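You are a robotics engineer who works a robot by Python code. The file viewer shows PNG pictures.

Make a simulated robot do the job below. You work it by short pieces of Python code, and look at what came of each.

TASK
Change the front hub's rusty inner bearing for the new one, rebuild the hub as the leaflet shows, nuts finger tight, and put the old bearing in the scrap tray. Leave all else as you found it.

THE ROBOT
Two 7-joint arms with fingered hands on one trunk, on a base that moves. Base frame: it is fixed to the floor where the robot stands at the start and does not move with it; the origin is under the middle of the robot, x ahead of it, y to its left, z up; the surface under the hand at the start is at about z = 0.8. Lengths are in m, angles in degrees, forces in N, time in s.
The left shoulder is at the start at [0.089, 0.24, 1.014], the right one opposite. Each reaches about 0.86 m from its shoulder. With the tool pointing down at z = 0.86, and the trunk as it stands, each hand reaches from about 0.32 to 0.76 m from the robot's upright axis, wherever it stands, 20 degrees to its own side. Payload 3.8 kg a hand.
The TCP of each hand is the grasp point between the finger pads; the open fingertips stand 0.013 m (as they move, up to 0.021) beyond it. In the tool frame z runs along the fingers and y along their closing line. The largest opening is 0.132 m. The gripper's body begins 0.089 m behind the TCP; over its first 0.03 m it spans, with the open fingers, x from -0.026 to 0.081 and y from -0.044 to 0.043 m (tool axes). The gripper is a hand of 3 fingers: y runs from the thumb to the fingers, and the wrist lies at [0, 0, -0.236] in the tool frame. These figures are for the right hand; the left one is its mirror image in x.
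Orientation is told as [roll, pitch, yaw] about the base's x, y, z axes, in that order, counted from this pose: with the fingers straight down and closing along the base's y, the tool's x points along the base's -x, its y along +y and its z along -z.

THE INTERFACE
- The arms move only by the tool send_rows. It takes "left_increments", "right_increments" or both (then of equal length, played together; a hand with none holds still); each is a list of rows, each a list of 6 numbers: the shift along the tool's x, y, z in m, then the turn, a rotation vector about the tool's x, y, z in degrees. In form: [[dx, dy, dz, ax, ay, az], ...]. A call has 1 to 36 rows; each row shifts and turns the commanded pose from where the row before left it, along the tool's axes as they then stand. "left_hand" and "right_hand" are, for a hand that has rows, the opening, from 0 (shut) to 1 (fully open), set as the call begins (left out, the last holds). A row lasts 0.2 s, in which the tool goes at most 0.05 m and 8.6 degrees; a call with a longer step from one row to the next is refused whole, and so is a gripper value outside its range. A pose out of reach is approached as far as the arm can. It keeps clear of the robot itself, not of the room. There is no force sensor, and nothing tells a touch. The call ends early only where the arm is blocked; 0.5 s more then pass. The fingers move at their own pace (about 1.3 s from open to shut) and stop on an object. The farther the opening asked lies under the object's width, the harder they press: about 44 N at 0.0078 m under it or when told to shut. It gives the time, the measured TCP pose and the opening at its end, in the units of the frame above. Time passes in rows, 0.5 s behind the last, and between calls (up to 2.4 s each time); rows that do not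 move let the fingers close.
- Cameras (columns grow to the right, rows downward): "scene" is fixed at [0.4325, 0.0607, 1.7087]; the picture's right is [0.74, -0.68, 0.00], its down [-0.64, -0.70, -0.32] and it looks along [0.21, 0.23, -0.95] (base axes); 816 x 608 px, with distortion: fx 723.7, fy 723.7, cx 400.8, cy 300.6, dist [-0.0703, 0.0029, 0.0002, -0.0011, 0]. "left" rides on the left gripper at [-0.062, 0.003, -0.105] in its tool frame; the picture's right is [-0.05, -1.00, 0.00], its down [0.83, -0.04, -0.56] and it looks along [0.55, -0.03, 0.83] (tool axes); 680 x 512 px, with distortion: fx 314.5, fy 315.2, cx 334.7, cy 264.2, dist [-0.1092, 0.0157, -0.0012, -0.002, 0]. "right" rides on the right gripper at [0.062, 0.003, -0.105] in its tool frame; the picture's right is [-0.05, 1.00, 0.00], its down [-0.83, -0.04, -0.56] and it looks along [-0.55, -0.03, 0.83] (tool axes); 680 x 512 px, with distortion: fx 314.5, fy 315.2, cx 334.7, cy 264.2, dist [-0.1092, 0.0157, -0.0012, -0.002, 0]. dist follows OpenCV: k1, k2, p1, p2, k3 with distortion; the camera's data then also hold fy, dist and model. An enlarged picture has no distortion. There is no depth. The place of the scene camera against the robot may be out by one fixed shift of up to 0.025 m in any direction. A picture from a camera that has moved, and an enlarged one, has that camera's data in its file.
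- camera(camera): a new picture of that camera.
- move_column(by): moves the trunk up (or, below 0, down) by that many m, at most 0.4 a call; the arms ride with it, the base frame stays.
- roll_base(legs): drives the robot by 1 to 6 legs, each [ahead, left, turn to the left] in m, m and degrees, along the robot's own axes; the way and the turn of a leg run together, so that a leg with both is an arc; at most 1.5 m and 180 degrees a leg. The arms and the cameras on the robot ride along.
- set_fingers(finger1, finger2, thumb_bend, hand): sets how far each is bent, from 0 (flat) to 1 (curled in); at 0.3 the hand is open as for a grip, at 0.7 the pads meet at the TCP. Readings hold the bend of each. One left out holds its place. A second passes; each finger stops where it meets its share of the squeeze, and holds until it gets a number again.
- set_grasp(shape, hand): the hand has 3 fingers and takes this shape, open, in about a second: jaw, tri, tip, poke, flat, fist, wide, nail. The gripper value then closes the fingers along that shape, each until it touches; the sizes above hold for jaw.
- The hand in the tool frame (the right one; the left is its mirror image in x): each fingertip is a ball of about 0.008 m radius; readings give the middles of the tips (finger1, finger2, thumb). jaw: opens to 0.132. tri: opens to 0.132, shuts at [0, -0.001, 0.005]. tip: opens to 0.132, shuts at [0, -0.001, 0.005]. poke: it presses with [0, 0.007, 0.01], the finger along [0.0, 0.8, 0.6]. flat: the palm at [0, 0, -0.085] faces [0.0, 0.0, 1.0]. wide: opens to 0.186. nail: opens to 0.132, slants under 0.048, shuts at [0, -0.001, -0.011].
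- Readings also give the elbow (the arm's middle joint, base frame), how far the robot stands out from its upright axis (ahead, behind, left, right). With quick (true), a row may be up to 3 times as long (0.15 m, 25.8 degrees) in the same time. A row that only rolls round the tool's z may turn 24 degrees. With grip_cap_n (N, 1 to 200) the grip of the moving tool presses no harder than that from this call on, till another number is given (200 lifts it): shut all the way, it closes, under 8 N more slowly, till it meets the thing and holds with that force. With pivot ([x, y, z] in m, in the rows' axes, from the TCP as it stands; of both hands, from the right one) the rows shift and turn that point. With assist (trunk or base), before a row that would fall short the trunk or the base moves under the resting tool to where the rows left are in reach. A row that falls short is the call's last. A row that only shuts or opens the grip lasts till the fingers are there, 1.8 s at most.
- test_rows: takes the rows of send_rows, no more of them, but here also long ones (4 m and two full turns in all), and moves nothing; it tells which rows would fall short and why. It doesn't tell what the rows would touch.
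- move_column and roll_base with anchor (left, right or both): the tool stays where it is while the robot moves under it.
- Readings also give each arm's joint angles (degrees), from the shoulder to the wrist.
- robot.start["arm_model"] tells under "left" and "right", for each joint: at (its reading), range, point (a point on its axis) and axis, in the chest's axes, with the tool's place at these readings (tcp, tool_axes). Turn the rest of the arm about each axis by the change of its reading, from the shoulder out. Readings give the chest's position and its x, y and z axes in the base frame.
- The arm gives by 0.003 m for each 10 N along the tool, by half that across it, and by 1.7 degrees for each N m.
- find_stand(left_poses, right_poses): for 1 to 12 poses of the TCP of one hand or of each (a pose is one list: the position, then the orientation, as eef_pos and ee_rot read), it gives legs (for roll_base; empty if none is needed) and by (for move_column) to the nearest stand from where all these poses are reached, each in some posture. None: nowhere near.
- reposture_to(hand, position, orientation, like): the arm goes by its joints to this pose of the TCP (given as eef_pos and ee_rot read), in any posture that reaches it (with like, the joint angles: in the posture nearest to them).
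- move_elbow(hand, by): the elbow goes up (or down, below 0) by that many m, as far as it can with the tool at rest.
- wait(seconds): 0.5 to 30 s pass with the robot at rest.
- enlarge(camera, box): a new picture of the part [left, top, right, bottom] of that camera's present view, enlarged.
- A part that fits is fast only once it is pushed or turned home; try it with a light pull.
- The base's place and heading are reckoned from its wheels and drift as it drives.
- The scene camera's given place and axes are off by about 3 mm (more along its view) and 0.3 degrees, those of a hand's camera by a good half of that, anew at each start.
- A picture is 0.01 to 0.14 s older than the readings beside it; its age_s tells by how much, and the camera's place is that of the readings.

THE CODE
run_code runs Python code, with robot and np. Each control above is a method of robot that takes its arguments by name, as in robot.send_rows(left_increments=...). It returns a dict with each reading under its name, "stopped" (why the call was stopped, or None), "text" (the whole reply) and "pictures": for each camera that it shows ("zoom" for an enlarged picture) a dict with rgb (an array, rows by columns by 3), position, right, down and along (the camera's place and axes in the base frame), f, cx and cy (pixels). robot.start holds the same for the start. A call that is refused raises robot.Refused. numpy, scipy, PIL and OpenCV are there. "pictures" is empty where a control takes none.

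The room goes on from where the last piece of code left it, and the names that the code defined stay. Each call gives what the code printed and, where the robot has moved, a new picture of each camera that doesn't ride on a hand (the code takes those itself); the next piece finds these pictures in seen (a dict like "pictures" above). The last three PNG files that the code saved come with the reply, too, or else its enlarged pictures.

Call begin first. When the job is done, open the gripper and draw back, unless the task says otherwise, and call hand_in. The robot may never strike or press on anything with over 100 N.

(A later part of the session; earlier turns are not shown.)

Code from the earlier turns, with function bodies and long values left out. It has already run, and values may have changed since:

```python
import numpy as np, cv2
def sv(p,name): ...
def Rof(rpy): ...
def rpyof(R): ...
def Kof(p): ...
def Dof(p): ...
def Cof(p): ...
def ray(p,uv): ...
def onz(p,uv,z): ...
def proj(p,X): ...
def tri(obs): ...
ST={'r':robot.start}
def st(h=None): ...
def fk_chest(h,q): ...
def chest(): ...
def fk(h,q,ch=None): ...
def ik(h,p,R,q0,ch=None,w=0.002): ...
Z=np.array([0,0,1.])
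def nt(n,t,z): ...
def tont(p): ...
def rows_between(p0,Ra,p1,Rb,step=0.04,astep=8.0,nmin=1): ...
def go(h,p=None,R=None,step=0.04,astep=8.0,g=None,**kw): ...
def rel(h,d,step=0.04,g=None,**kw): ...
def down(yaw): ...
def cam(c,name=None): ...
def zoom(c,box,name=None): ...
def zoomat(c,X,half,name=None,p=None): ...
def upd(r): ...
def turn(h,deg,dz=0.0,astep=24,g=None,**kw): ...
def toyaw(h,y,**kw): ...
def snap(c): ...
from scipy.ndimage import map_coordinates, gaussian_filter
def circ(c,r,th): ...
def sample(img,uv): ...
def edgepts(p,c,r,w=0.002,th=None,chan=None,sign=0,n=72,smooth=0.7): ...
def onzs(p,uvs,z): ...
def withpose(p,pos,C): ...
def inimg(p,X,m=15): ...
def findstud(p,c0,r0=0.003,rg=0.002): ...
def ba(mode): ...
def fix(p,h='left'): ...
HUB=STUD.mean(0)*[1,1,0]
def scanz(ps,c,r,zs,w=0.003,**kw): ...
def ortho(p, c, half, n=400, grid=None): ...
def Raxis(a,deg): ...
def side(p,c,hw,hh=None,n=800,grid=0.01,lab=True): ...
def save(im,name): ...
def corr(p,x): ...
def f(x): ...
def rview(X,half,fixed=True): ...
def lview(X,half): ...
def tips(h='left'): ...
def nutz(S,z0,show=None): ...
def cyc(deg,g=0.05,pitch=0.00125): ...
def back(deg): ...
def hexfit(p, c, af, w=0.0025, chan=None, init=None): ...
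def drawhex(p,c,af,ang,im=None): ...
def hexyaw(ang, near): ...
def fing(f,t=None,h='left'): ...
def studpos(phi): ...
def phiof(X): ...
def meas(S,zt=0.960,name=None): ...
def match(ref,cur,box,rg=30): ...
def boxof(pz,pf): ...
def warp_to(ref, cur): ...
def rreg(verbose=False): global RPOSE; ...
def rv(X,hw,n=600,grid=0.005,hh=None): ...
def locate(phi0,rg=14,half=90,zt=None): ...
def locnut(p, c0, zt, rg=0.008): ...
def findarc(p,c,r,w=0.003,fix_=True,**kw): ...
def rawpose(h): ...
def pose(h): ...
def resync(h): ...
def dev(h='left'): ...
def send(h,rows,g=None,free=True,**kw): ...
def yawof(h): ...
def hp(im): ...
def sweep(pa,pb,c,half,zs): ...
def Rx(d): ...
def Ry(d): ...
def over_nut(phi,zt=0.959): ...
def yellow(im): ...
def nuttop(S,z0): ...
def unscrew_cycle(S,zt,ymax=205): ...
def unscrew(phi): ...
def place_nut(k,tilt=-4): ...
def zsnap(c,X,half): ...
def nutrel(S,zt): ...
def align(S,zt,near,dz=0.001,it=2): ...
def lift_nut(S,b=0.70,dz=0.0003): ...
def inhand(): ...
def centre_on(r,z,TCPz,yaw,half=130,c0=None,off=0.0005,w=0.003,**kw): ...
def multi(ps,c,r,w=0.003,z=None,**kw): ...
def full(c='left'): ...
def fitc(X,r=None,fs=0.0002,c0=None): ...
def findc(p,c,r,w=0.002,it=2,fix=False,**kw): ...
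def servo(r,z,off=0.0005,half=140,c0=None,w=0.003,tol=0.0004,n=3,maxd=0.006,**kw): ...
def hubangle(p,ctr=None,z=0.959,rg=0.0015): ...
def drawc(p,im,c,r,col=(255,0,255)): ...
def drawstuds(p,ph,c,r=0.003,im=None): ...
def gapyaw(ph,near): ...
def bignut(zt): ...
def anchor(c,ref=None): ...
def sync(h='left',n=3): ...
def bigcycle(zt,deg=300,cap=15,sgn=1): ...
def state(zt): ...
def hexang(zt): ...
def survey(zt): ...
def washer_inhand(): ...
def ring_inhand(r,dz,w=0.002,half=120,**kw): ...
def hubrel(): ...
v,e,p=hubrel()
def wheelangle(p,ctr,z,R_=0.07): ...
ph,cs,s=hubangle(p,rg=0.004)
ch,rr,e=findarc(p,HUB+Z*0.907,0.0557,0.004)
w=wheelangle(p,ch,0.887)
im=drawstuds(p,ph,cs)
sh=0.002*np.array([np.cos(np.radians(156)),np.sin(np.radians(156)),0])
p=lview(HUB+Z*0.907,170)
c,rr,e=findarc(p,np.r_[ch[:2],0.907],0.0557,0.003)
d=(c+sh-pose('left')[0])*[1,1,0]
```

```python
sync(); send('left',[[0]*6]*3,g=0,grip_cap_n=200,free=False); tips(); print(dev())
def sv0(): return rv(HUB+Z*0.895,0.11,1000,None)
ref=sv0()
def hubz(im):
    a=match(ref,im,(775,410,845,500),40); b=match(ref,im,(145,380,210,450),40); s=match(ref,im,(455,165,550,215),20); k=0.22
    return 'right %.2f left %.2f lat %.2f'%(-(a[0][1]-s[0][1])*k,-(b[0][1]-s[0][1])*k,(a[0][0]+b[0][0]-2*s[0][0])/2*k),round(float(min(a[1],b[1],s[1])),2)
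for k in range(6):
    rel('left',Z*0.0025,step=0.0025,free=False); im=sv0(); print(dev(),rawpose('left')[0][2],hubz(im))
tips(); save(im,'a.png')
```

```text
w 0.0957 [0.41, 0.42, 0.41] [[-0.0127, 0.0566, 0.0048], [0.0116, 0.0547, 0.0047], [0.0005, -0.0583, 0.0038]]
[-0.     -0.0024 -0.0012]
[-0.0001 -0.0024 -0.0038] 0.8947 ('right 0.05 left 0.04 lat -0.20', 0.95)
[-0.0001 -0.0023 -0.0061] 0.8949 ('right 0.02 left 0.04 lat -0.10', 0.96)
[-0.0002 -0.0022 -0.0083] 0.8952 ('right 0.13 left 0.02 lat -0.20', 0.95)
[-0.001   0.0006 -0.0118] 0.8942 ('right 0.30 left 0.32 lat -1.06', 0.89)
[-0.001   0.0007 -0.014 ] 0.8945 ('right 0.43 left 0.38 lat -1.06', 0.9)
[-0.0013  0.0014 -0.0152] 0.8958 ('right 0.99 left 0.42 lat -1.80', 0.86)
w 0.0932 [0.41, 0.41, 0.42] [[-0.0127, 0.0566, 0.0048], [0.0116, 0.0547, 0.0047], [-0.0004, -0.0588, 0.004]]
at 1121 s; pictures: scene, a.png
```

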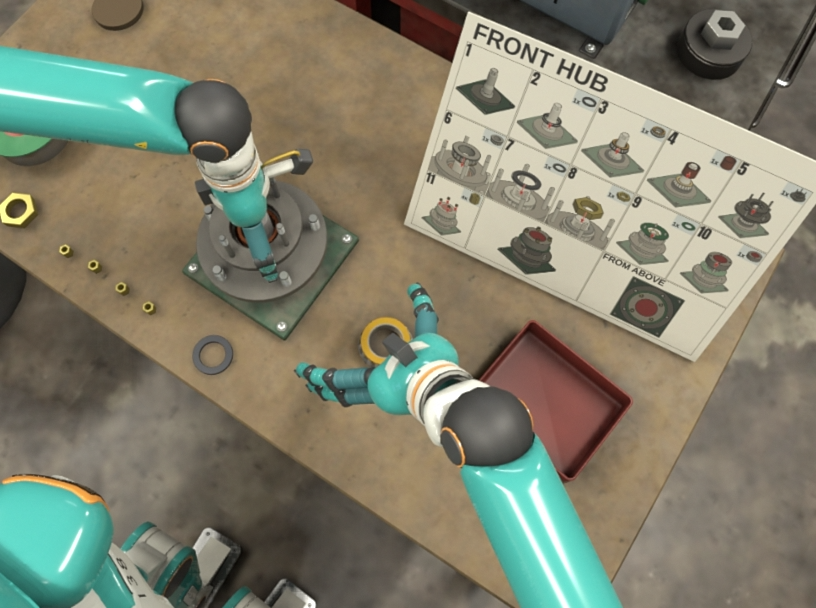

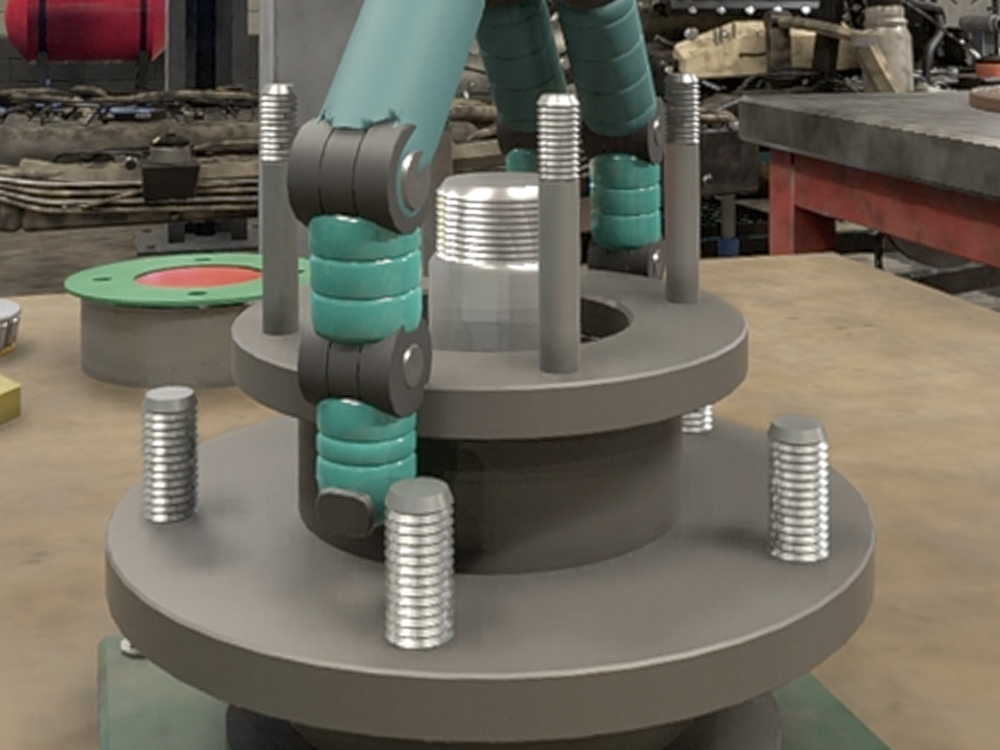

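```python
for k in range(5):
    rel('left',Z*0.002,step=0.002,free=False); im=sv0(); d=dev(); print(d,rawpose('left')[0][2],hubz(im),ST['r']['left_grip_width'])
    if d[2]<-0.020 or d[2]>-0.010: break
tips(); save(im,'a.png')
```

```text
[-0.0013  0.0015 -0.0167] 0.8963 ('right 1.36 left 0.40 lat -1.71', 0.85) 0.0931
[-0.0006  0.0021 -0.0175] 0.8975 ('right 1.94 left 0.19 lat -2.00', 0.76) 0.0931
[-0.0015  0.0014 -0.0194] 0.8976 ('right 3.19 left -0.23 lat -2.44', 0.72) 0.0931
[-0.0018  0.0018 -0.0201] 0.8989 ('right 4.37 left -0.35 lat -2.72', 0.66) 0.0931
w 0.0931 [0.41, 0.41, 0.42] [[-0.0127, 0.0566, 0.0048], [0.0116, 0.0547, 0.0047], [-0.0004, -0.0588, 0.004]]
at 1123 s; pictures: scene, a.png
```

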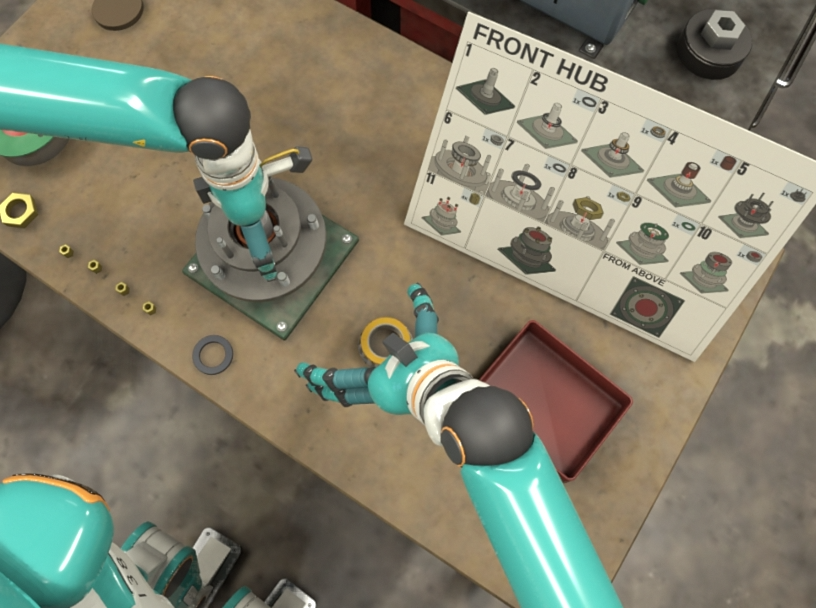

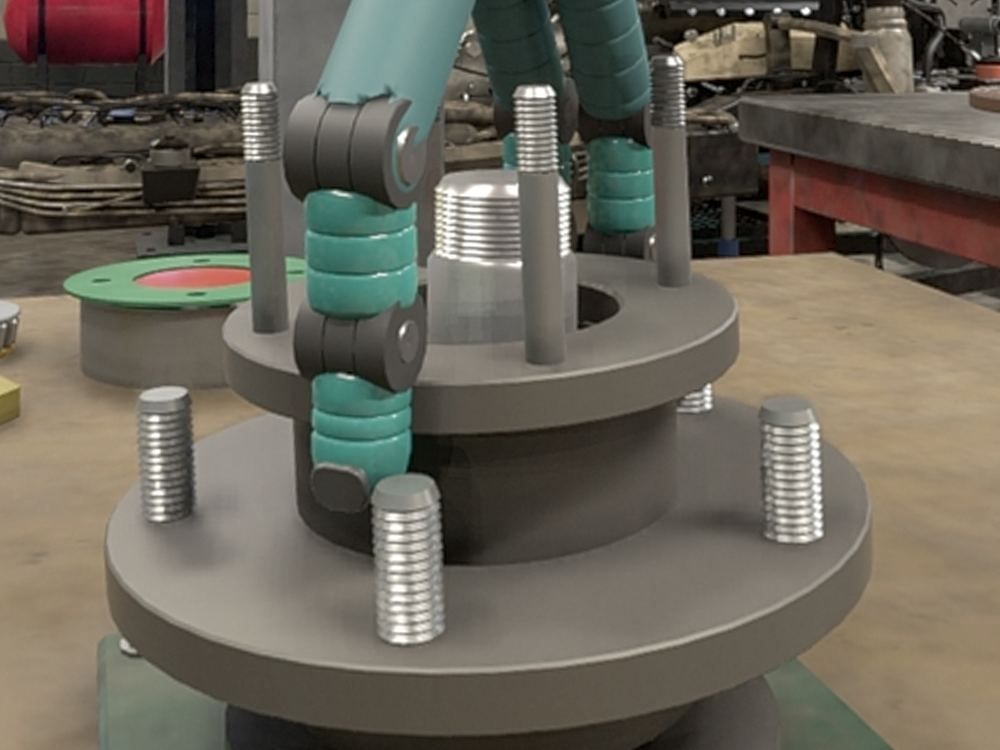

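```python
print(ST['r']['left_ee_rot'])
rel('left',-Z*0.007,step=0.002,free=False); im=sv0(); print(dev(),rawpose('left')[0][2],hubz(im),ST['r']['left_ee_rot'])
def rawview(X,half):
    p=zoomat('left',X,half); p['tcp'],p['R']=rawpose('left'); return fix(p)
def conc(zf):
    p=rawview(HUB+Z*(zf),190); tp=rawpose('left')[0]
    cs,rr,e=findarc(p,np.r_[HUB[:2],0.9375],0.013,0.005); cb,rb,eb=findarc(p,np.r_[tp[:2],zf],0.0557,0.005)
    im=drawc(p,drawc(p,p['rgb'].copy(),cs,rr),cb,rb); print('spindle-tcp',(cs-tp)[:2],round(e,5),'hub-spindle',(cb-cs)[:2],round(eb,5)); return cs,cb,im
cs,cb,im2=conc(0.908); save(im2,'b.png'); save(im,'a.png')
```

```text
[-0.5, 0.8, -24.2]
[-0.0013  0.0023 -0.0132] 0.8988 ('right 3.28 left -0.55 lat -2.48', 0.71) [-0.6, 0.5, -24.2]
spindle-tcp [0.003  0.0008] 2e-05 hub-spindle [-0.0025  0.0018] 0.00034
at 1124 s; pictures: scene, b.png, a.png
```

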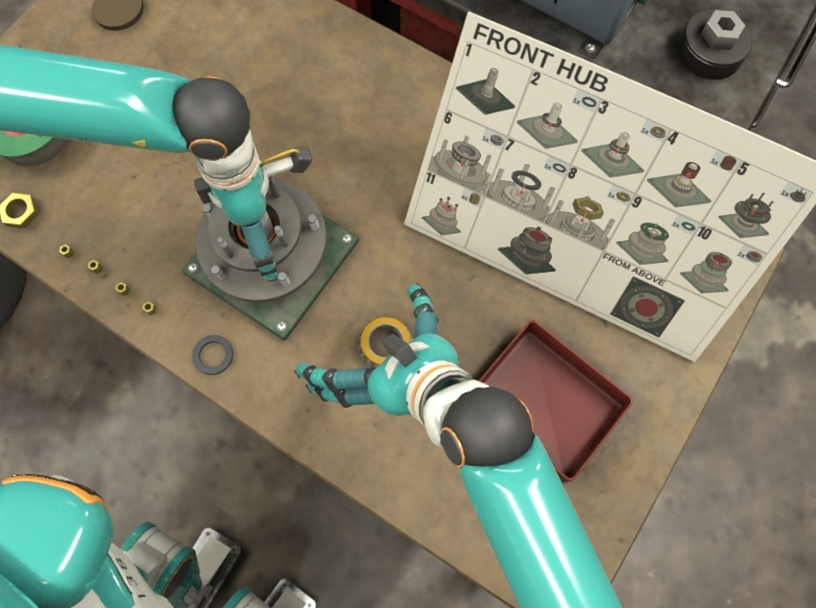

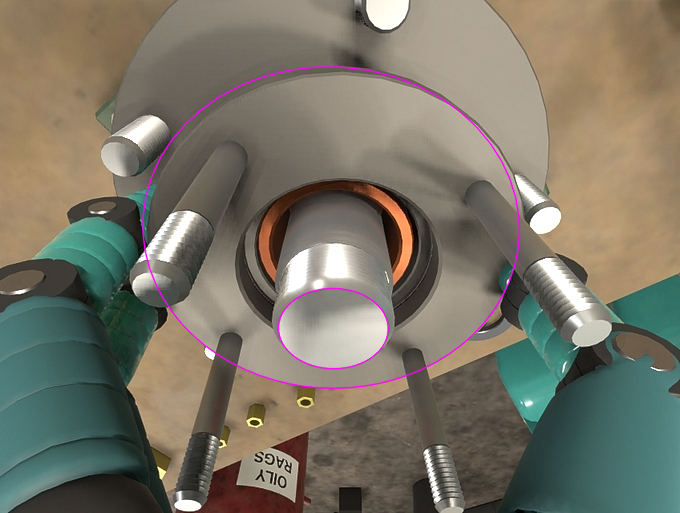

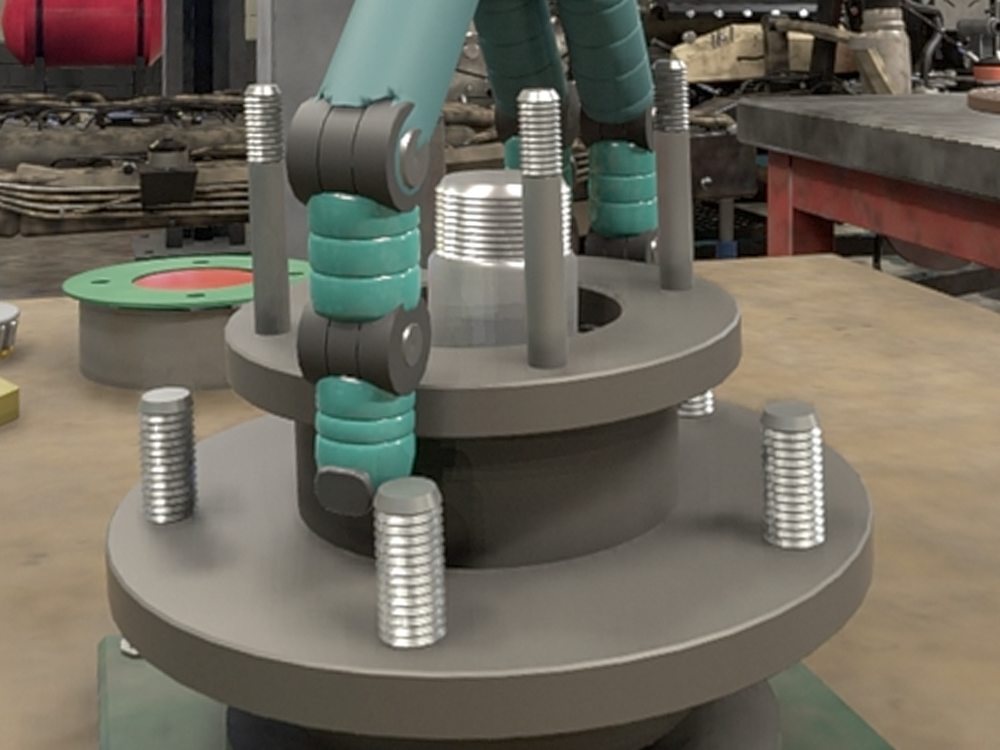

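```python
for k in range(3):
    d=(cs-cb)*[1,1,0]; d=d*min(1,0.003/np.linalg.norm(d)); rel('left',d,step=0.001,free=False); im=sv0(); print(dev(),rawpose('left')[0][2],hubz(im),ST['r']['left_ee_rot'])
    cs,cb,im2=conc(0.908)
    if np.linalg.norm((cs-cb)[:2])<0.0006: break
save(im2,'b.png'); save(im,'a.png')
```

```text
[ 0.0008  0.0016 -0.0132] 0.8988 ('right 0.60 left 0.73 lat 0.01', 0.83) [-0.4, 0.5, -24.2]
spindle-tcp [0.0003 0.0023] 9e-05 hub-spindle [-0.0013  0.0012] 0.00045
[-0.0003  0.0018 -0.0127] 0.8993 ('right 0.77 left 0.24 lat 1.30', 0.87) [-0.4, 0.5, -24.1]
spindle-tcp [-0.0009  0.0032] 6e-05 hub-spindle [-0.0004 -0.0017] 0.00044
[ 0.0002  0.0014 -0.0133] 0.8987 ('right 0.82 left 0.49 lat 1.79', 0.88) [-0.5, 0.5, -24.1]
spindle-tcp [-0.0009  0.0025] 0.00017 hub-spindle [0.0004 0.0005] 0.00048
at 1126 s; pictures: scene, b.png, a.png
```

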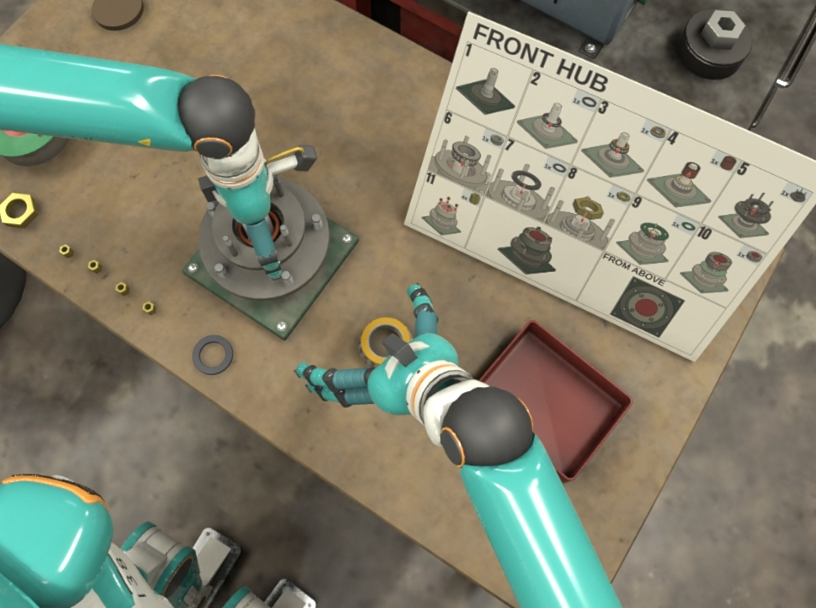

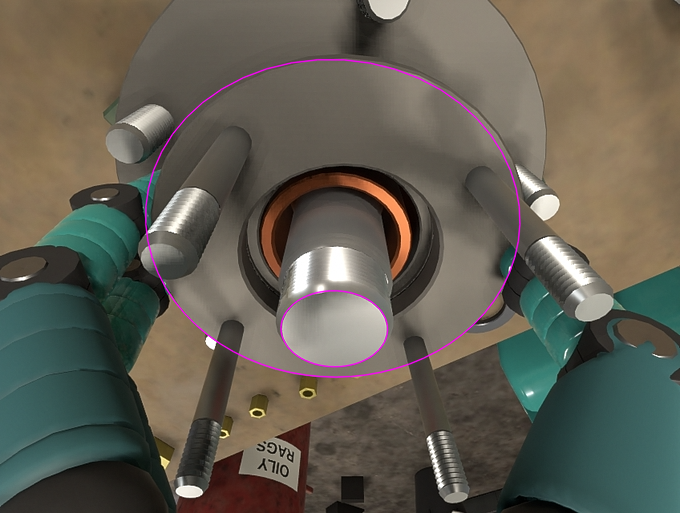

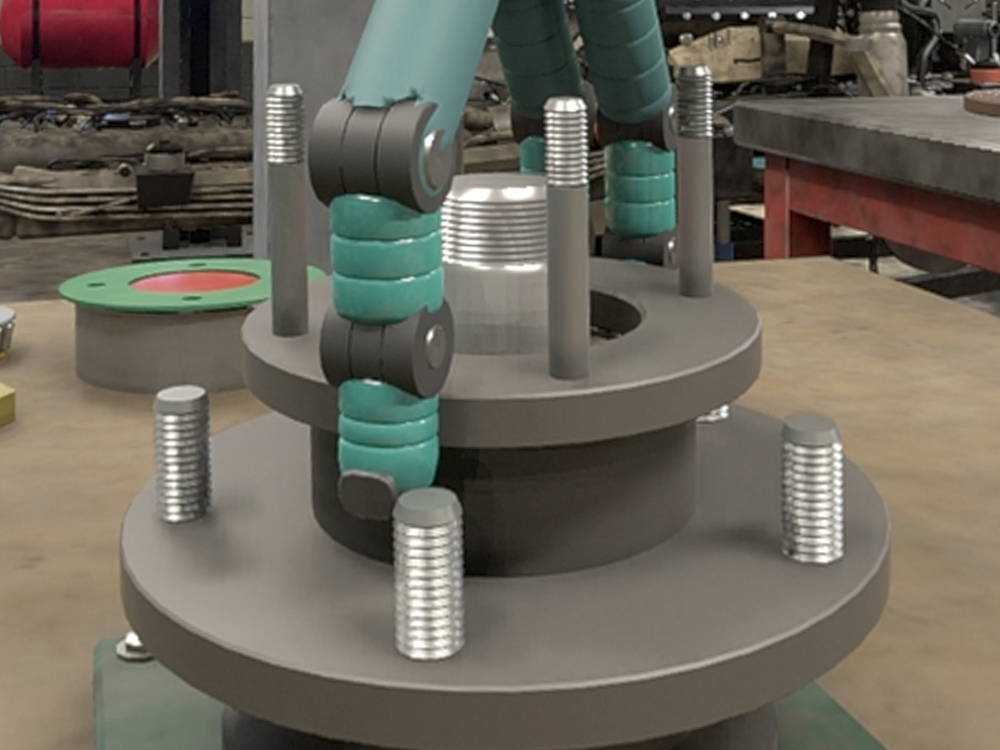

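```python
import inspect
st(); print(dev())
im=sv0(); print(hubz(im)); save(im,'a.png')
cs,cb,im2=conc(0.908); save(im2,'b.png')
p=cam('scene','c.png')
```

```text
left [0.5586 0.4548 0.8987] [-0.5, 0.5, -24.1] w 0.093 q [99.8, 41.7, -95.5, 79.6, -77.8, 71.3, -73.5] t 1126.3
right [0.5516 0.2536 0.9498] [0.0, -45.1, 87.8] w 0.1323 q [57.5, 63.0, -49.1, 112.0, 91.5, -50.4, -111.1] t 1126.3
[ 0.0002  0.0014 -0.0133]
('right 0.82 left 0.49 lat 1.78', 0.88)
spindle-tcp [-0.0009  0.0025] 0.00017 hub-spindle [-0.0003 -0.001 ] 0.00034
at 1126 s; pictures: a.png, b.png, c.png
```

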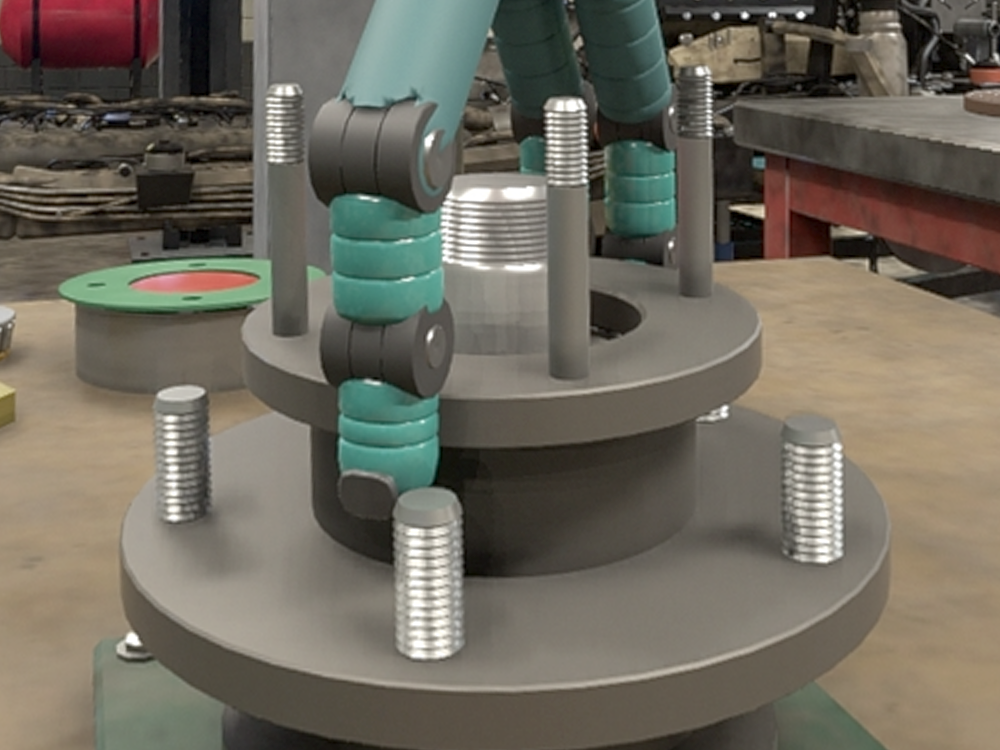

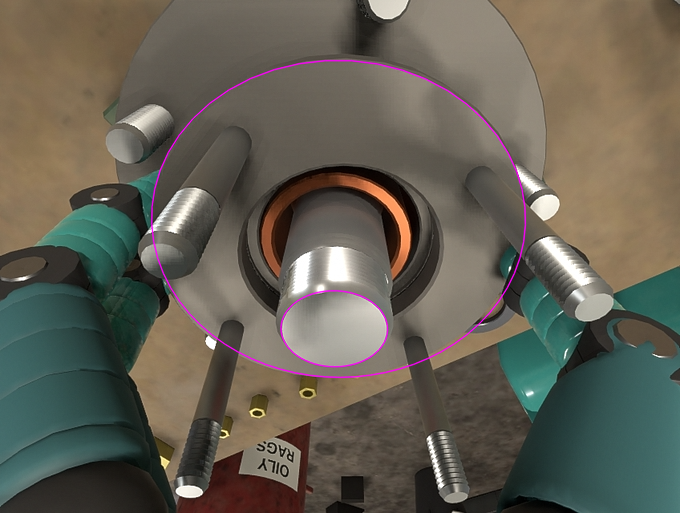

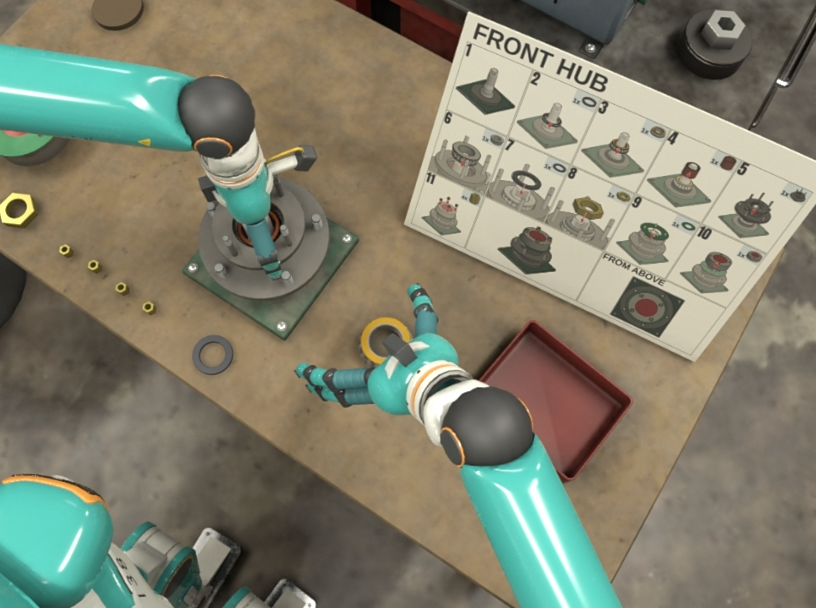

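```python
for k in range(2):
    rel('left',[0.0004,-0.0003,0.002],free=False)
    im=sv0(); print(k,dev(),rawpose('left')[0],ST['r']['left_ee_rot'],ST['r']['left_grip_width'],hubz(im))
    cs,cb,im2=conc(0.908)
save(im,'a.png'); save(im2,'b.png')
```

```text
0 [-0.0001  0.0021 -0.0153] [0.5587 0.4552 0.8987] [-0.5, 0.5, -24.1] 0.093 ('right 1.31 left 0.29 lat 1.79', 0.87)
spindle-tcp [-0.0008  0.0022] 0.00018 hub-spindle [0.0005 0.0008] 0.00045
1 [ 0.0002  0.0018 -0.0144] [0.5594 0.4546 0.9016] [-0.4, 0.5, -24.1] 0.093 ('right 2.72 left 2.08 lat 1.88', 0.88)
spindle-tcp [-0.0022  0.0026] 1e-05 hub-spindle [ 0.0005 -0.0013] 0.00044
at 1127 s; pictures: scene, a.png, b.png
```

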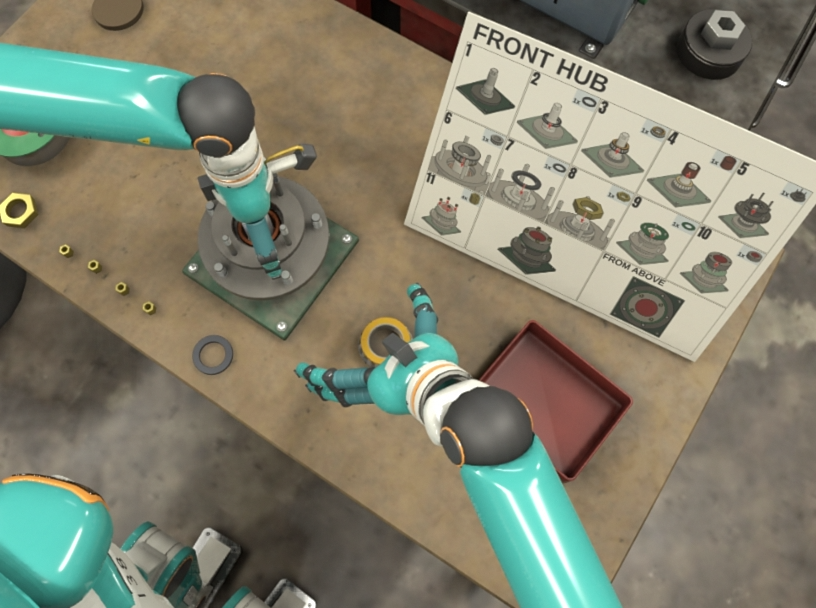

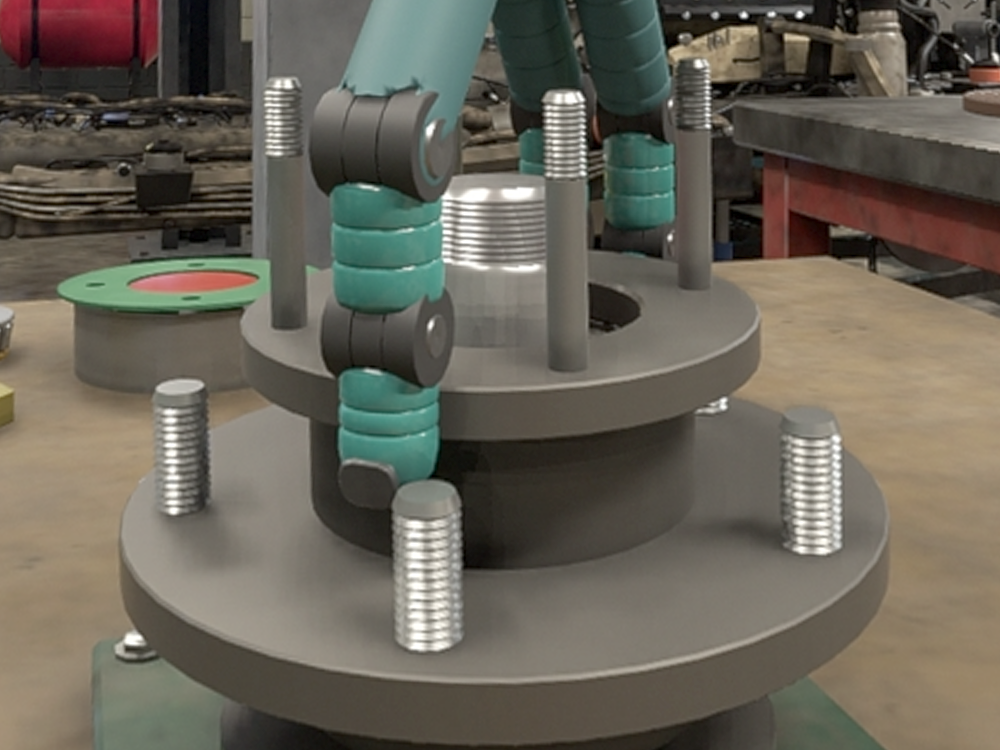

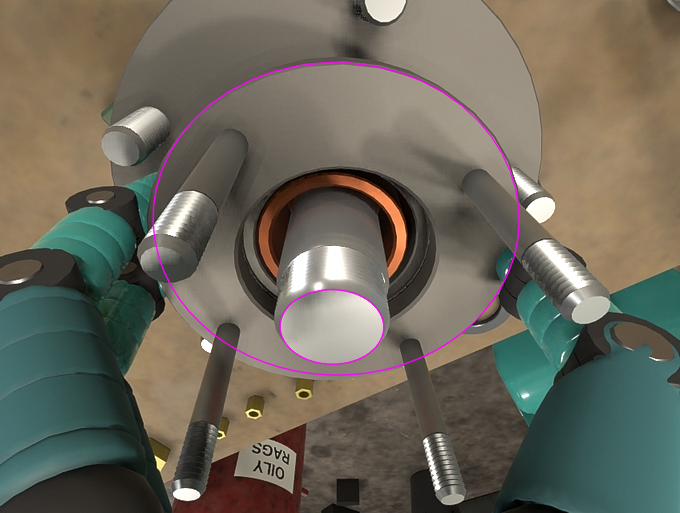

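```python
for k in range(3):
    rel('left',[0,0,0.0025],free=False)
    im=sv0(); print(k,dev(),rawpose('left')[0],ST['r']['left_ee_rot'],ST['r']['left_grip_width'],hubz(im))
    if dev()[2]<-0.018: break
cs,cb,im2=conc(0.916)
save(im,'a.png'); save(im2,'b.png')
```

```text
0 [-0.0003  0.0027 -0.0161] [0.5589 0.4555 0.9024] [-0.5, 0.6, -24.1] 0.093 ('right 4.59 left 3.74 lat 1.97', 0.89)
1 [-0.0006  0.0024 -0.0161] [0.5586 0.4552 0.9049] [-0.5, 0.6, -24.1] 0.093 ('right 7.44 left 6.24 lat 1.96', 0.88)
2 [-0.0013  0.001  -0.0046] [0.5579 0.4538 0.9189] [-0.4, 0.6, -24.1] 0.0926 ('right 7.84 left 4.08 lat 2.27', 0.53)
spindle-tcp [-0.0037  0.0057] 0.0007 hub-spindle [ 0.0003 -0.0053] 0.00065
at 1129 s; pictures: scene, a.png, b.png
```

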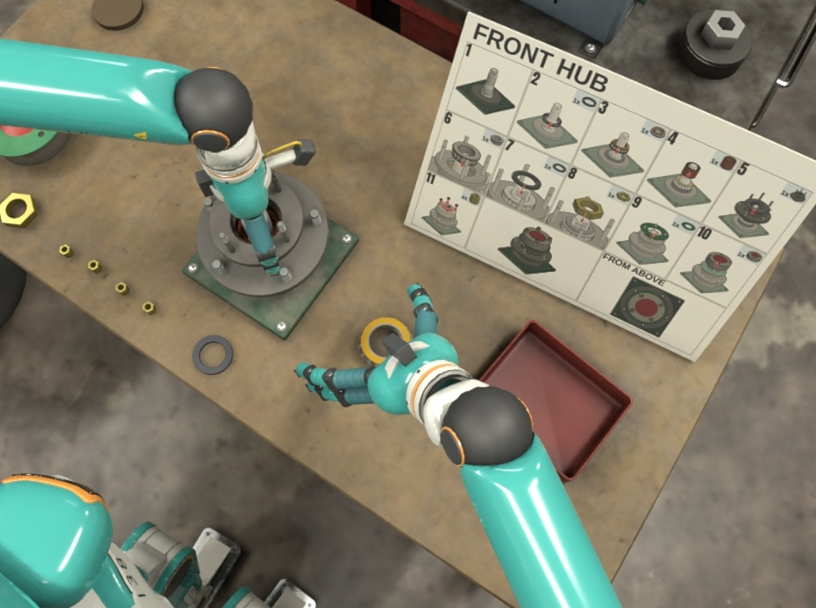

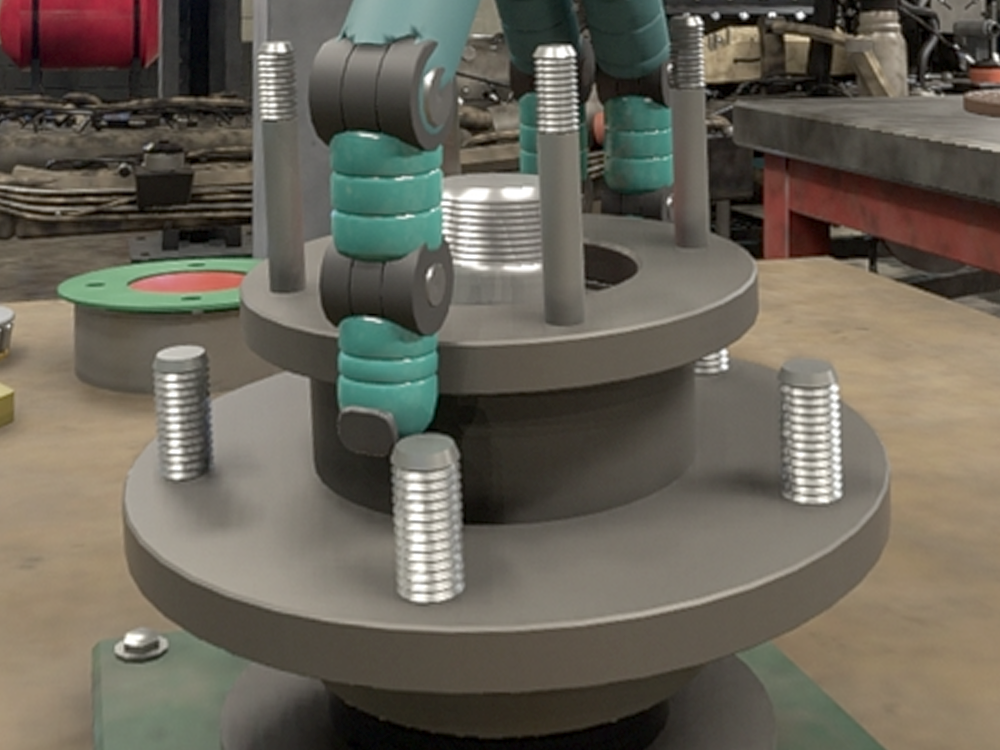

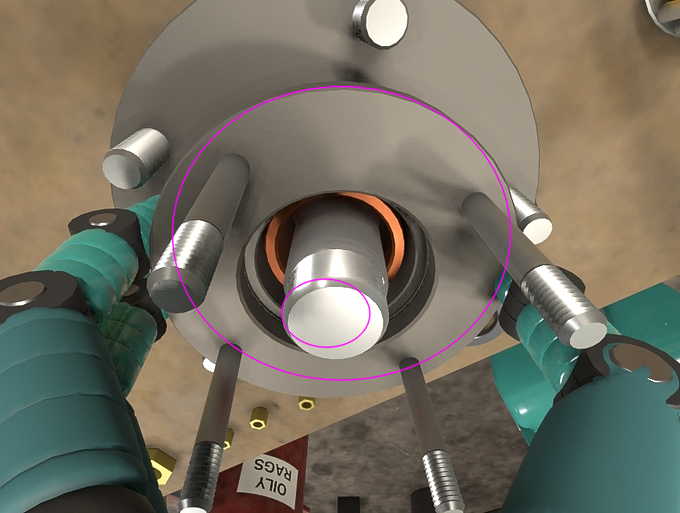

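```python
for k in range(3):
    rel('left',[0,0,0.010],step=0.005,free=False)
    print(k,dev(),rawpose('left')[0],ST['r']['left_ee_rot'],ST['r']['left_grip_width'])
    if dev()[2]<-0.010: break
im=rv(HUB+Z*0.89,0.12,1000,None); save(im,'a.png')
p=rawview(HUB+Z*0.94,190); sv(p,'b.png')
```

```text
0 [-0.0016  0.0017 -0.0064] [0.5576 0.4545 0.9271] [-0.4, 0.6, -24.1] 0.0926
1 [ 0.001   0.0022 -0.0052] [0.5602 0.455  0.9383] [-0.3, 0.4, -24.0] 0.0926
2 [-0.0007  0.0013 -0.0022] [0.5585 0.4541 0.9513] [-0.3, 0.5, -24.0] 0.0923
at 1133 s; pictures: scene, a.png, b.png
```

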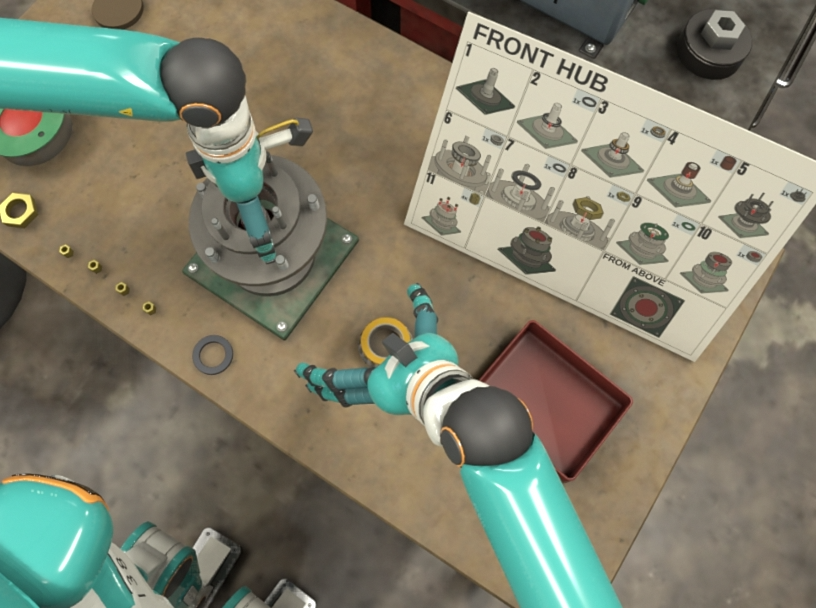

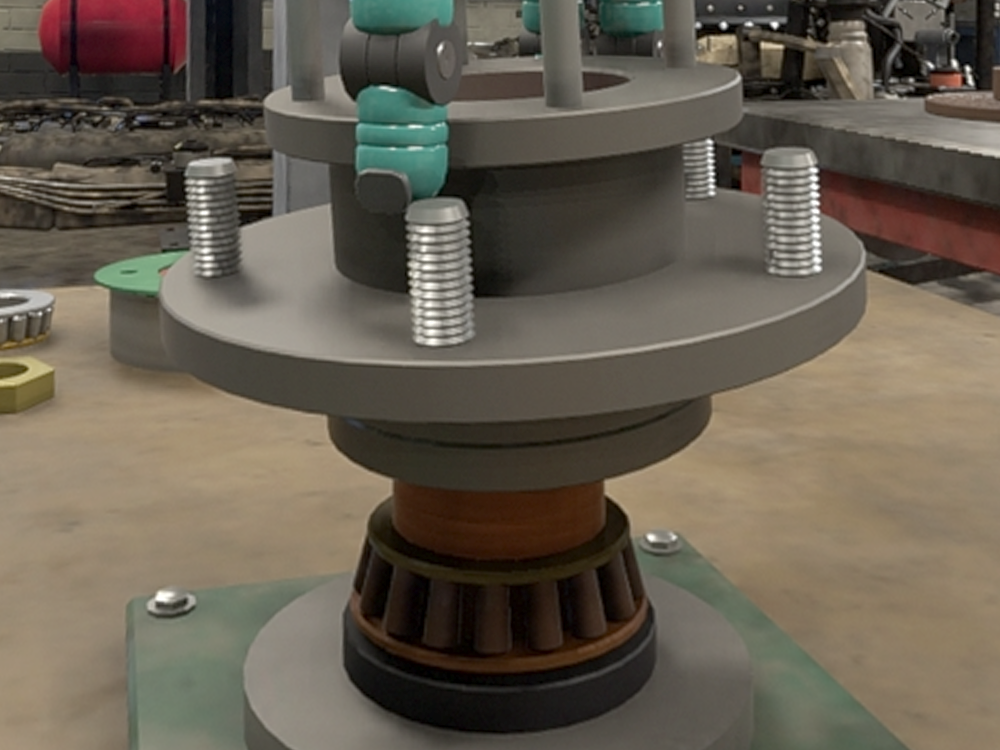

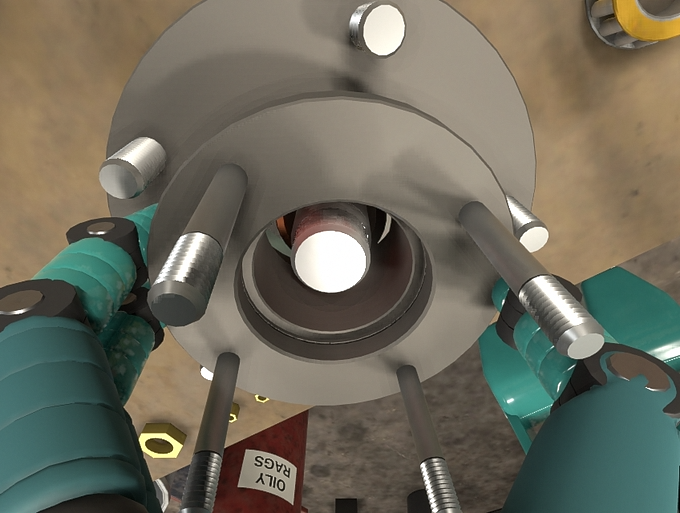

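```python
for k in range(4):
    rel('left',[0,0,0.02],step=0.01,free=False)
    print(k,dev(),rawpose('left')[0],ST['r']['left_ee_rot'],ST['r']['left_grip_width'])
    if dev()[2]<-0.010: break
im=rv(HUB+Z*0.95,0.15,1000,None); save(im,'a.png')
p=cam('left','b.png')
```

```text
0 [ 0.0012 -0.0002 -0.0006] [0.5604 0.4526 0.9729] [-0.3, 0.4, -24.0] 0.0923
1 [ 0.0004 -0.0001 -0.0021] [0.5596 0.4527 0.9914] [-0.3, 0.4, -24.0] 0.0923
2 [ 0.0007  0.0006 -0.0016] [0.5599 0.4534 1.0119] [-0.3, 0.4, -24.0] 0.0923
3 [-0.0001  0.0003 -0.0007] [0.5591 0.4531 1.0328] [-0.3, 0.5, -24.0] 0.0925
at 1137 s; pictures: scene, a.png, b.png
```

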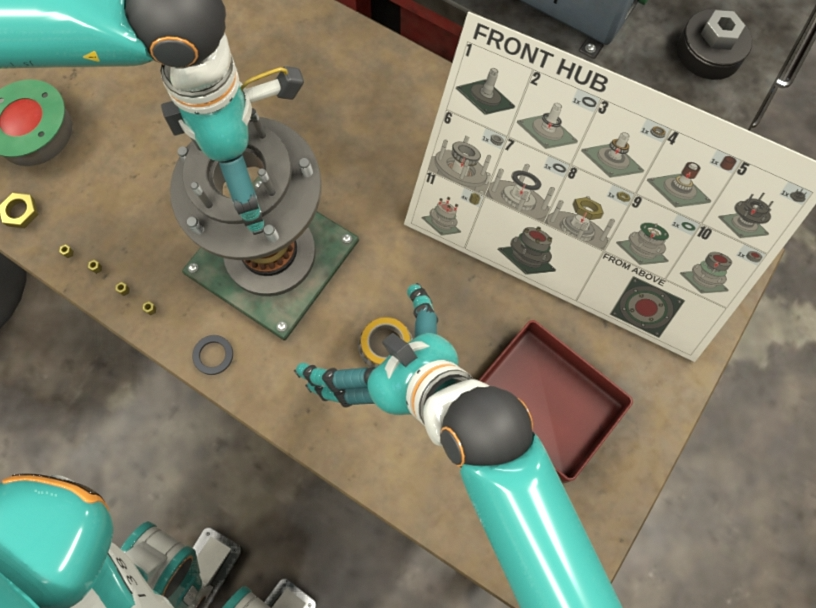

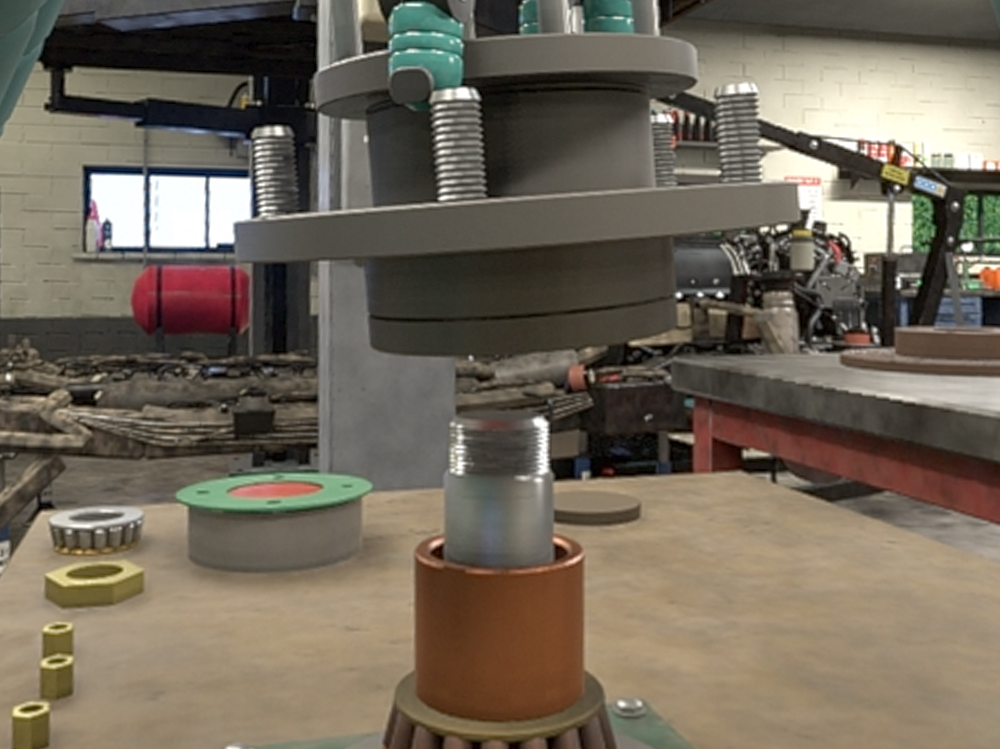

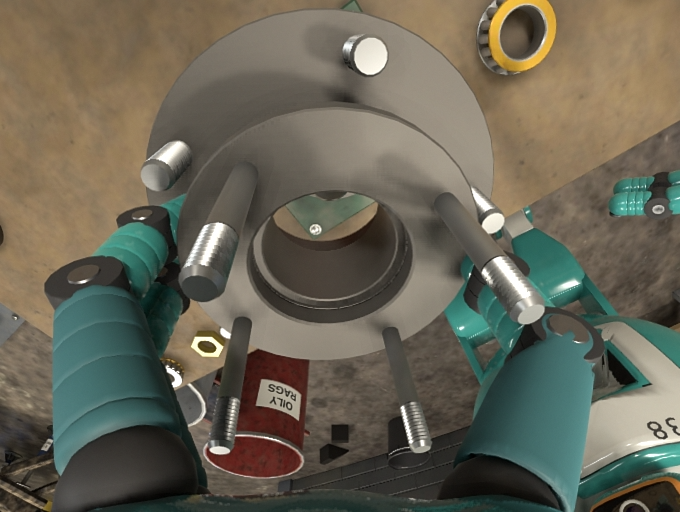

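```python
rel('left',[0,0,0.008],step=0.008,free=False)
HP=nt(0.695,0.525,1.04)
go('left',HP,down(-24),step=0.02,free=False)
go('left',np.r_[HP[:2],0.90],step=0.015,free=False)
st('left'); print(dev())
im=rv(np.r_[HP[:2],0.86],0.13,1000,None); save(im,'a.png')
p=cam('left','b.png')
```

```text
left [0.5375 0.6847 0.8985] [0.0, 0.0, -23.6] w 0.0 q [92.0, 60.6, -94.8, 68.8, -75.4, 72.2, -103.9] t 1145.5
[-0.0003 -0.0004 -0.0015]
at 1147 s; pictures: scene, a.png, b.png
```

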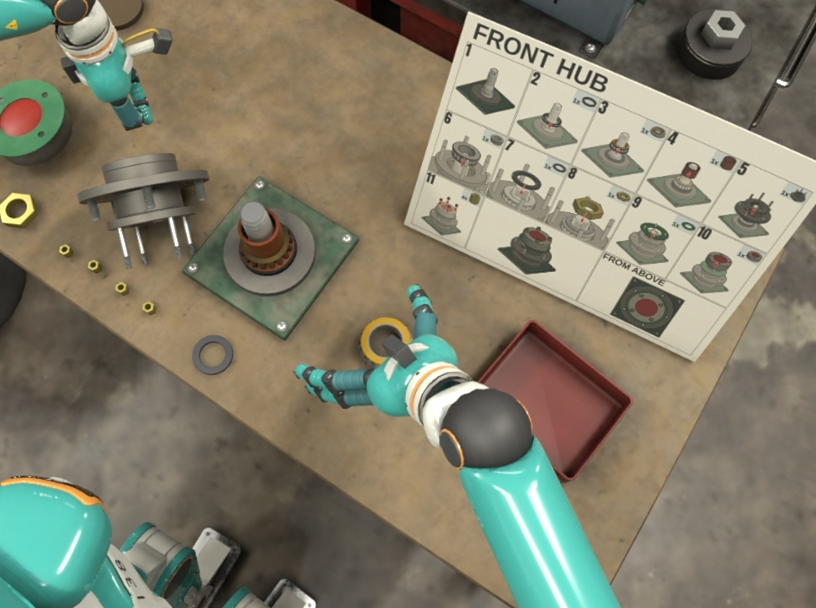

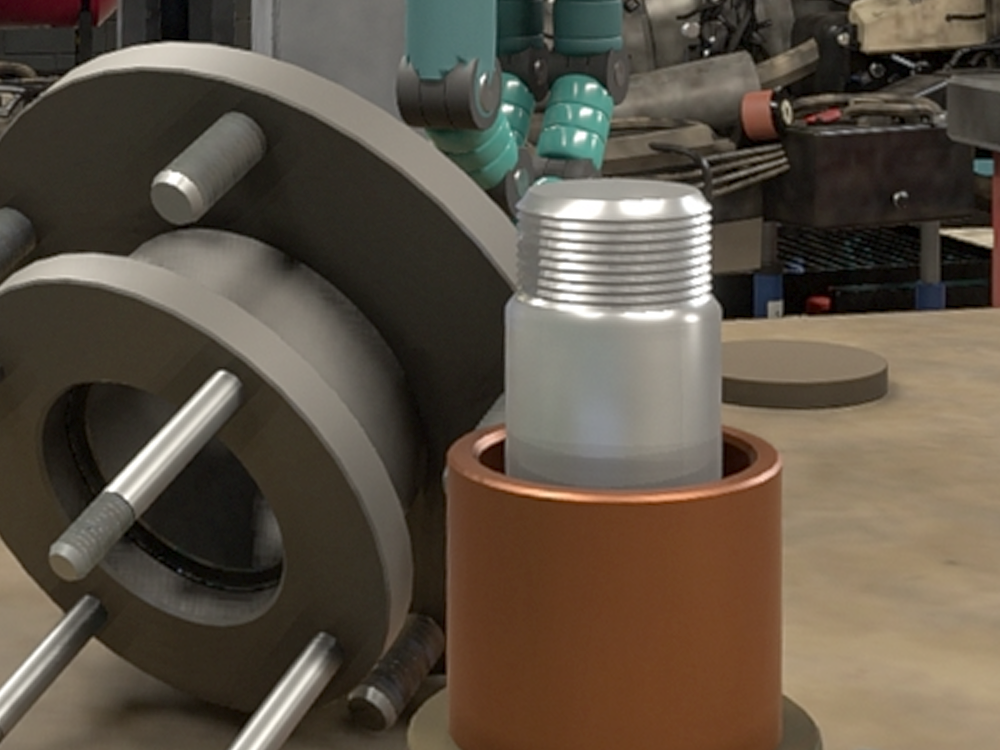

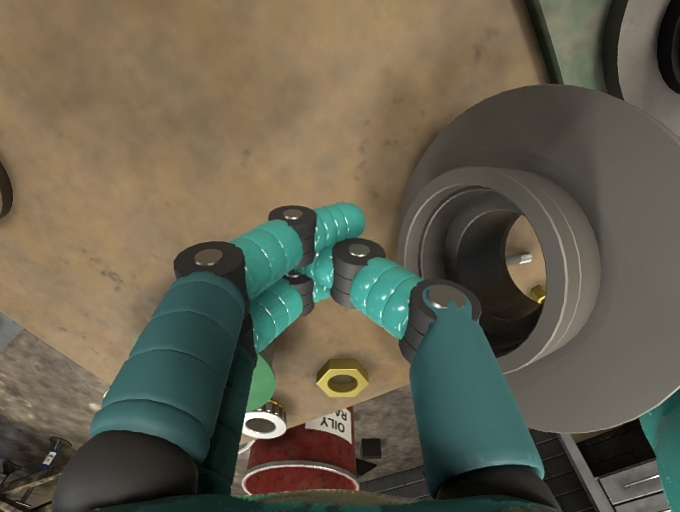

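```python
rel('left',[0,0,0.17],step=0.03)
send('left',[[0]*6],g=1.0)
sync('left')
st('left')
p=cam('left','b.png')
z=robot.enlarge(camera='scene',box=[40,110,260,330])['pictures']['zoom']; sv(z,'a.png'); ZS=z
im=rv(nt(0.60,0.46,0.87),0.16,1000,None); save(im,'c.png')
print(z['rgb'].shape)
```

```text
left [0.5372 0.6847 1.067 ] [0.0, 0.0, -23.6] w 0.1319 q [107.4, 64.6, -91.8, 66.2, -70.6, 90.4, -106.0] t 1153.0
(606, 816, 3)
at 1153 s; pictures: scene, b.png, a.png, c.png
```

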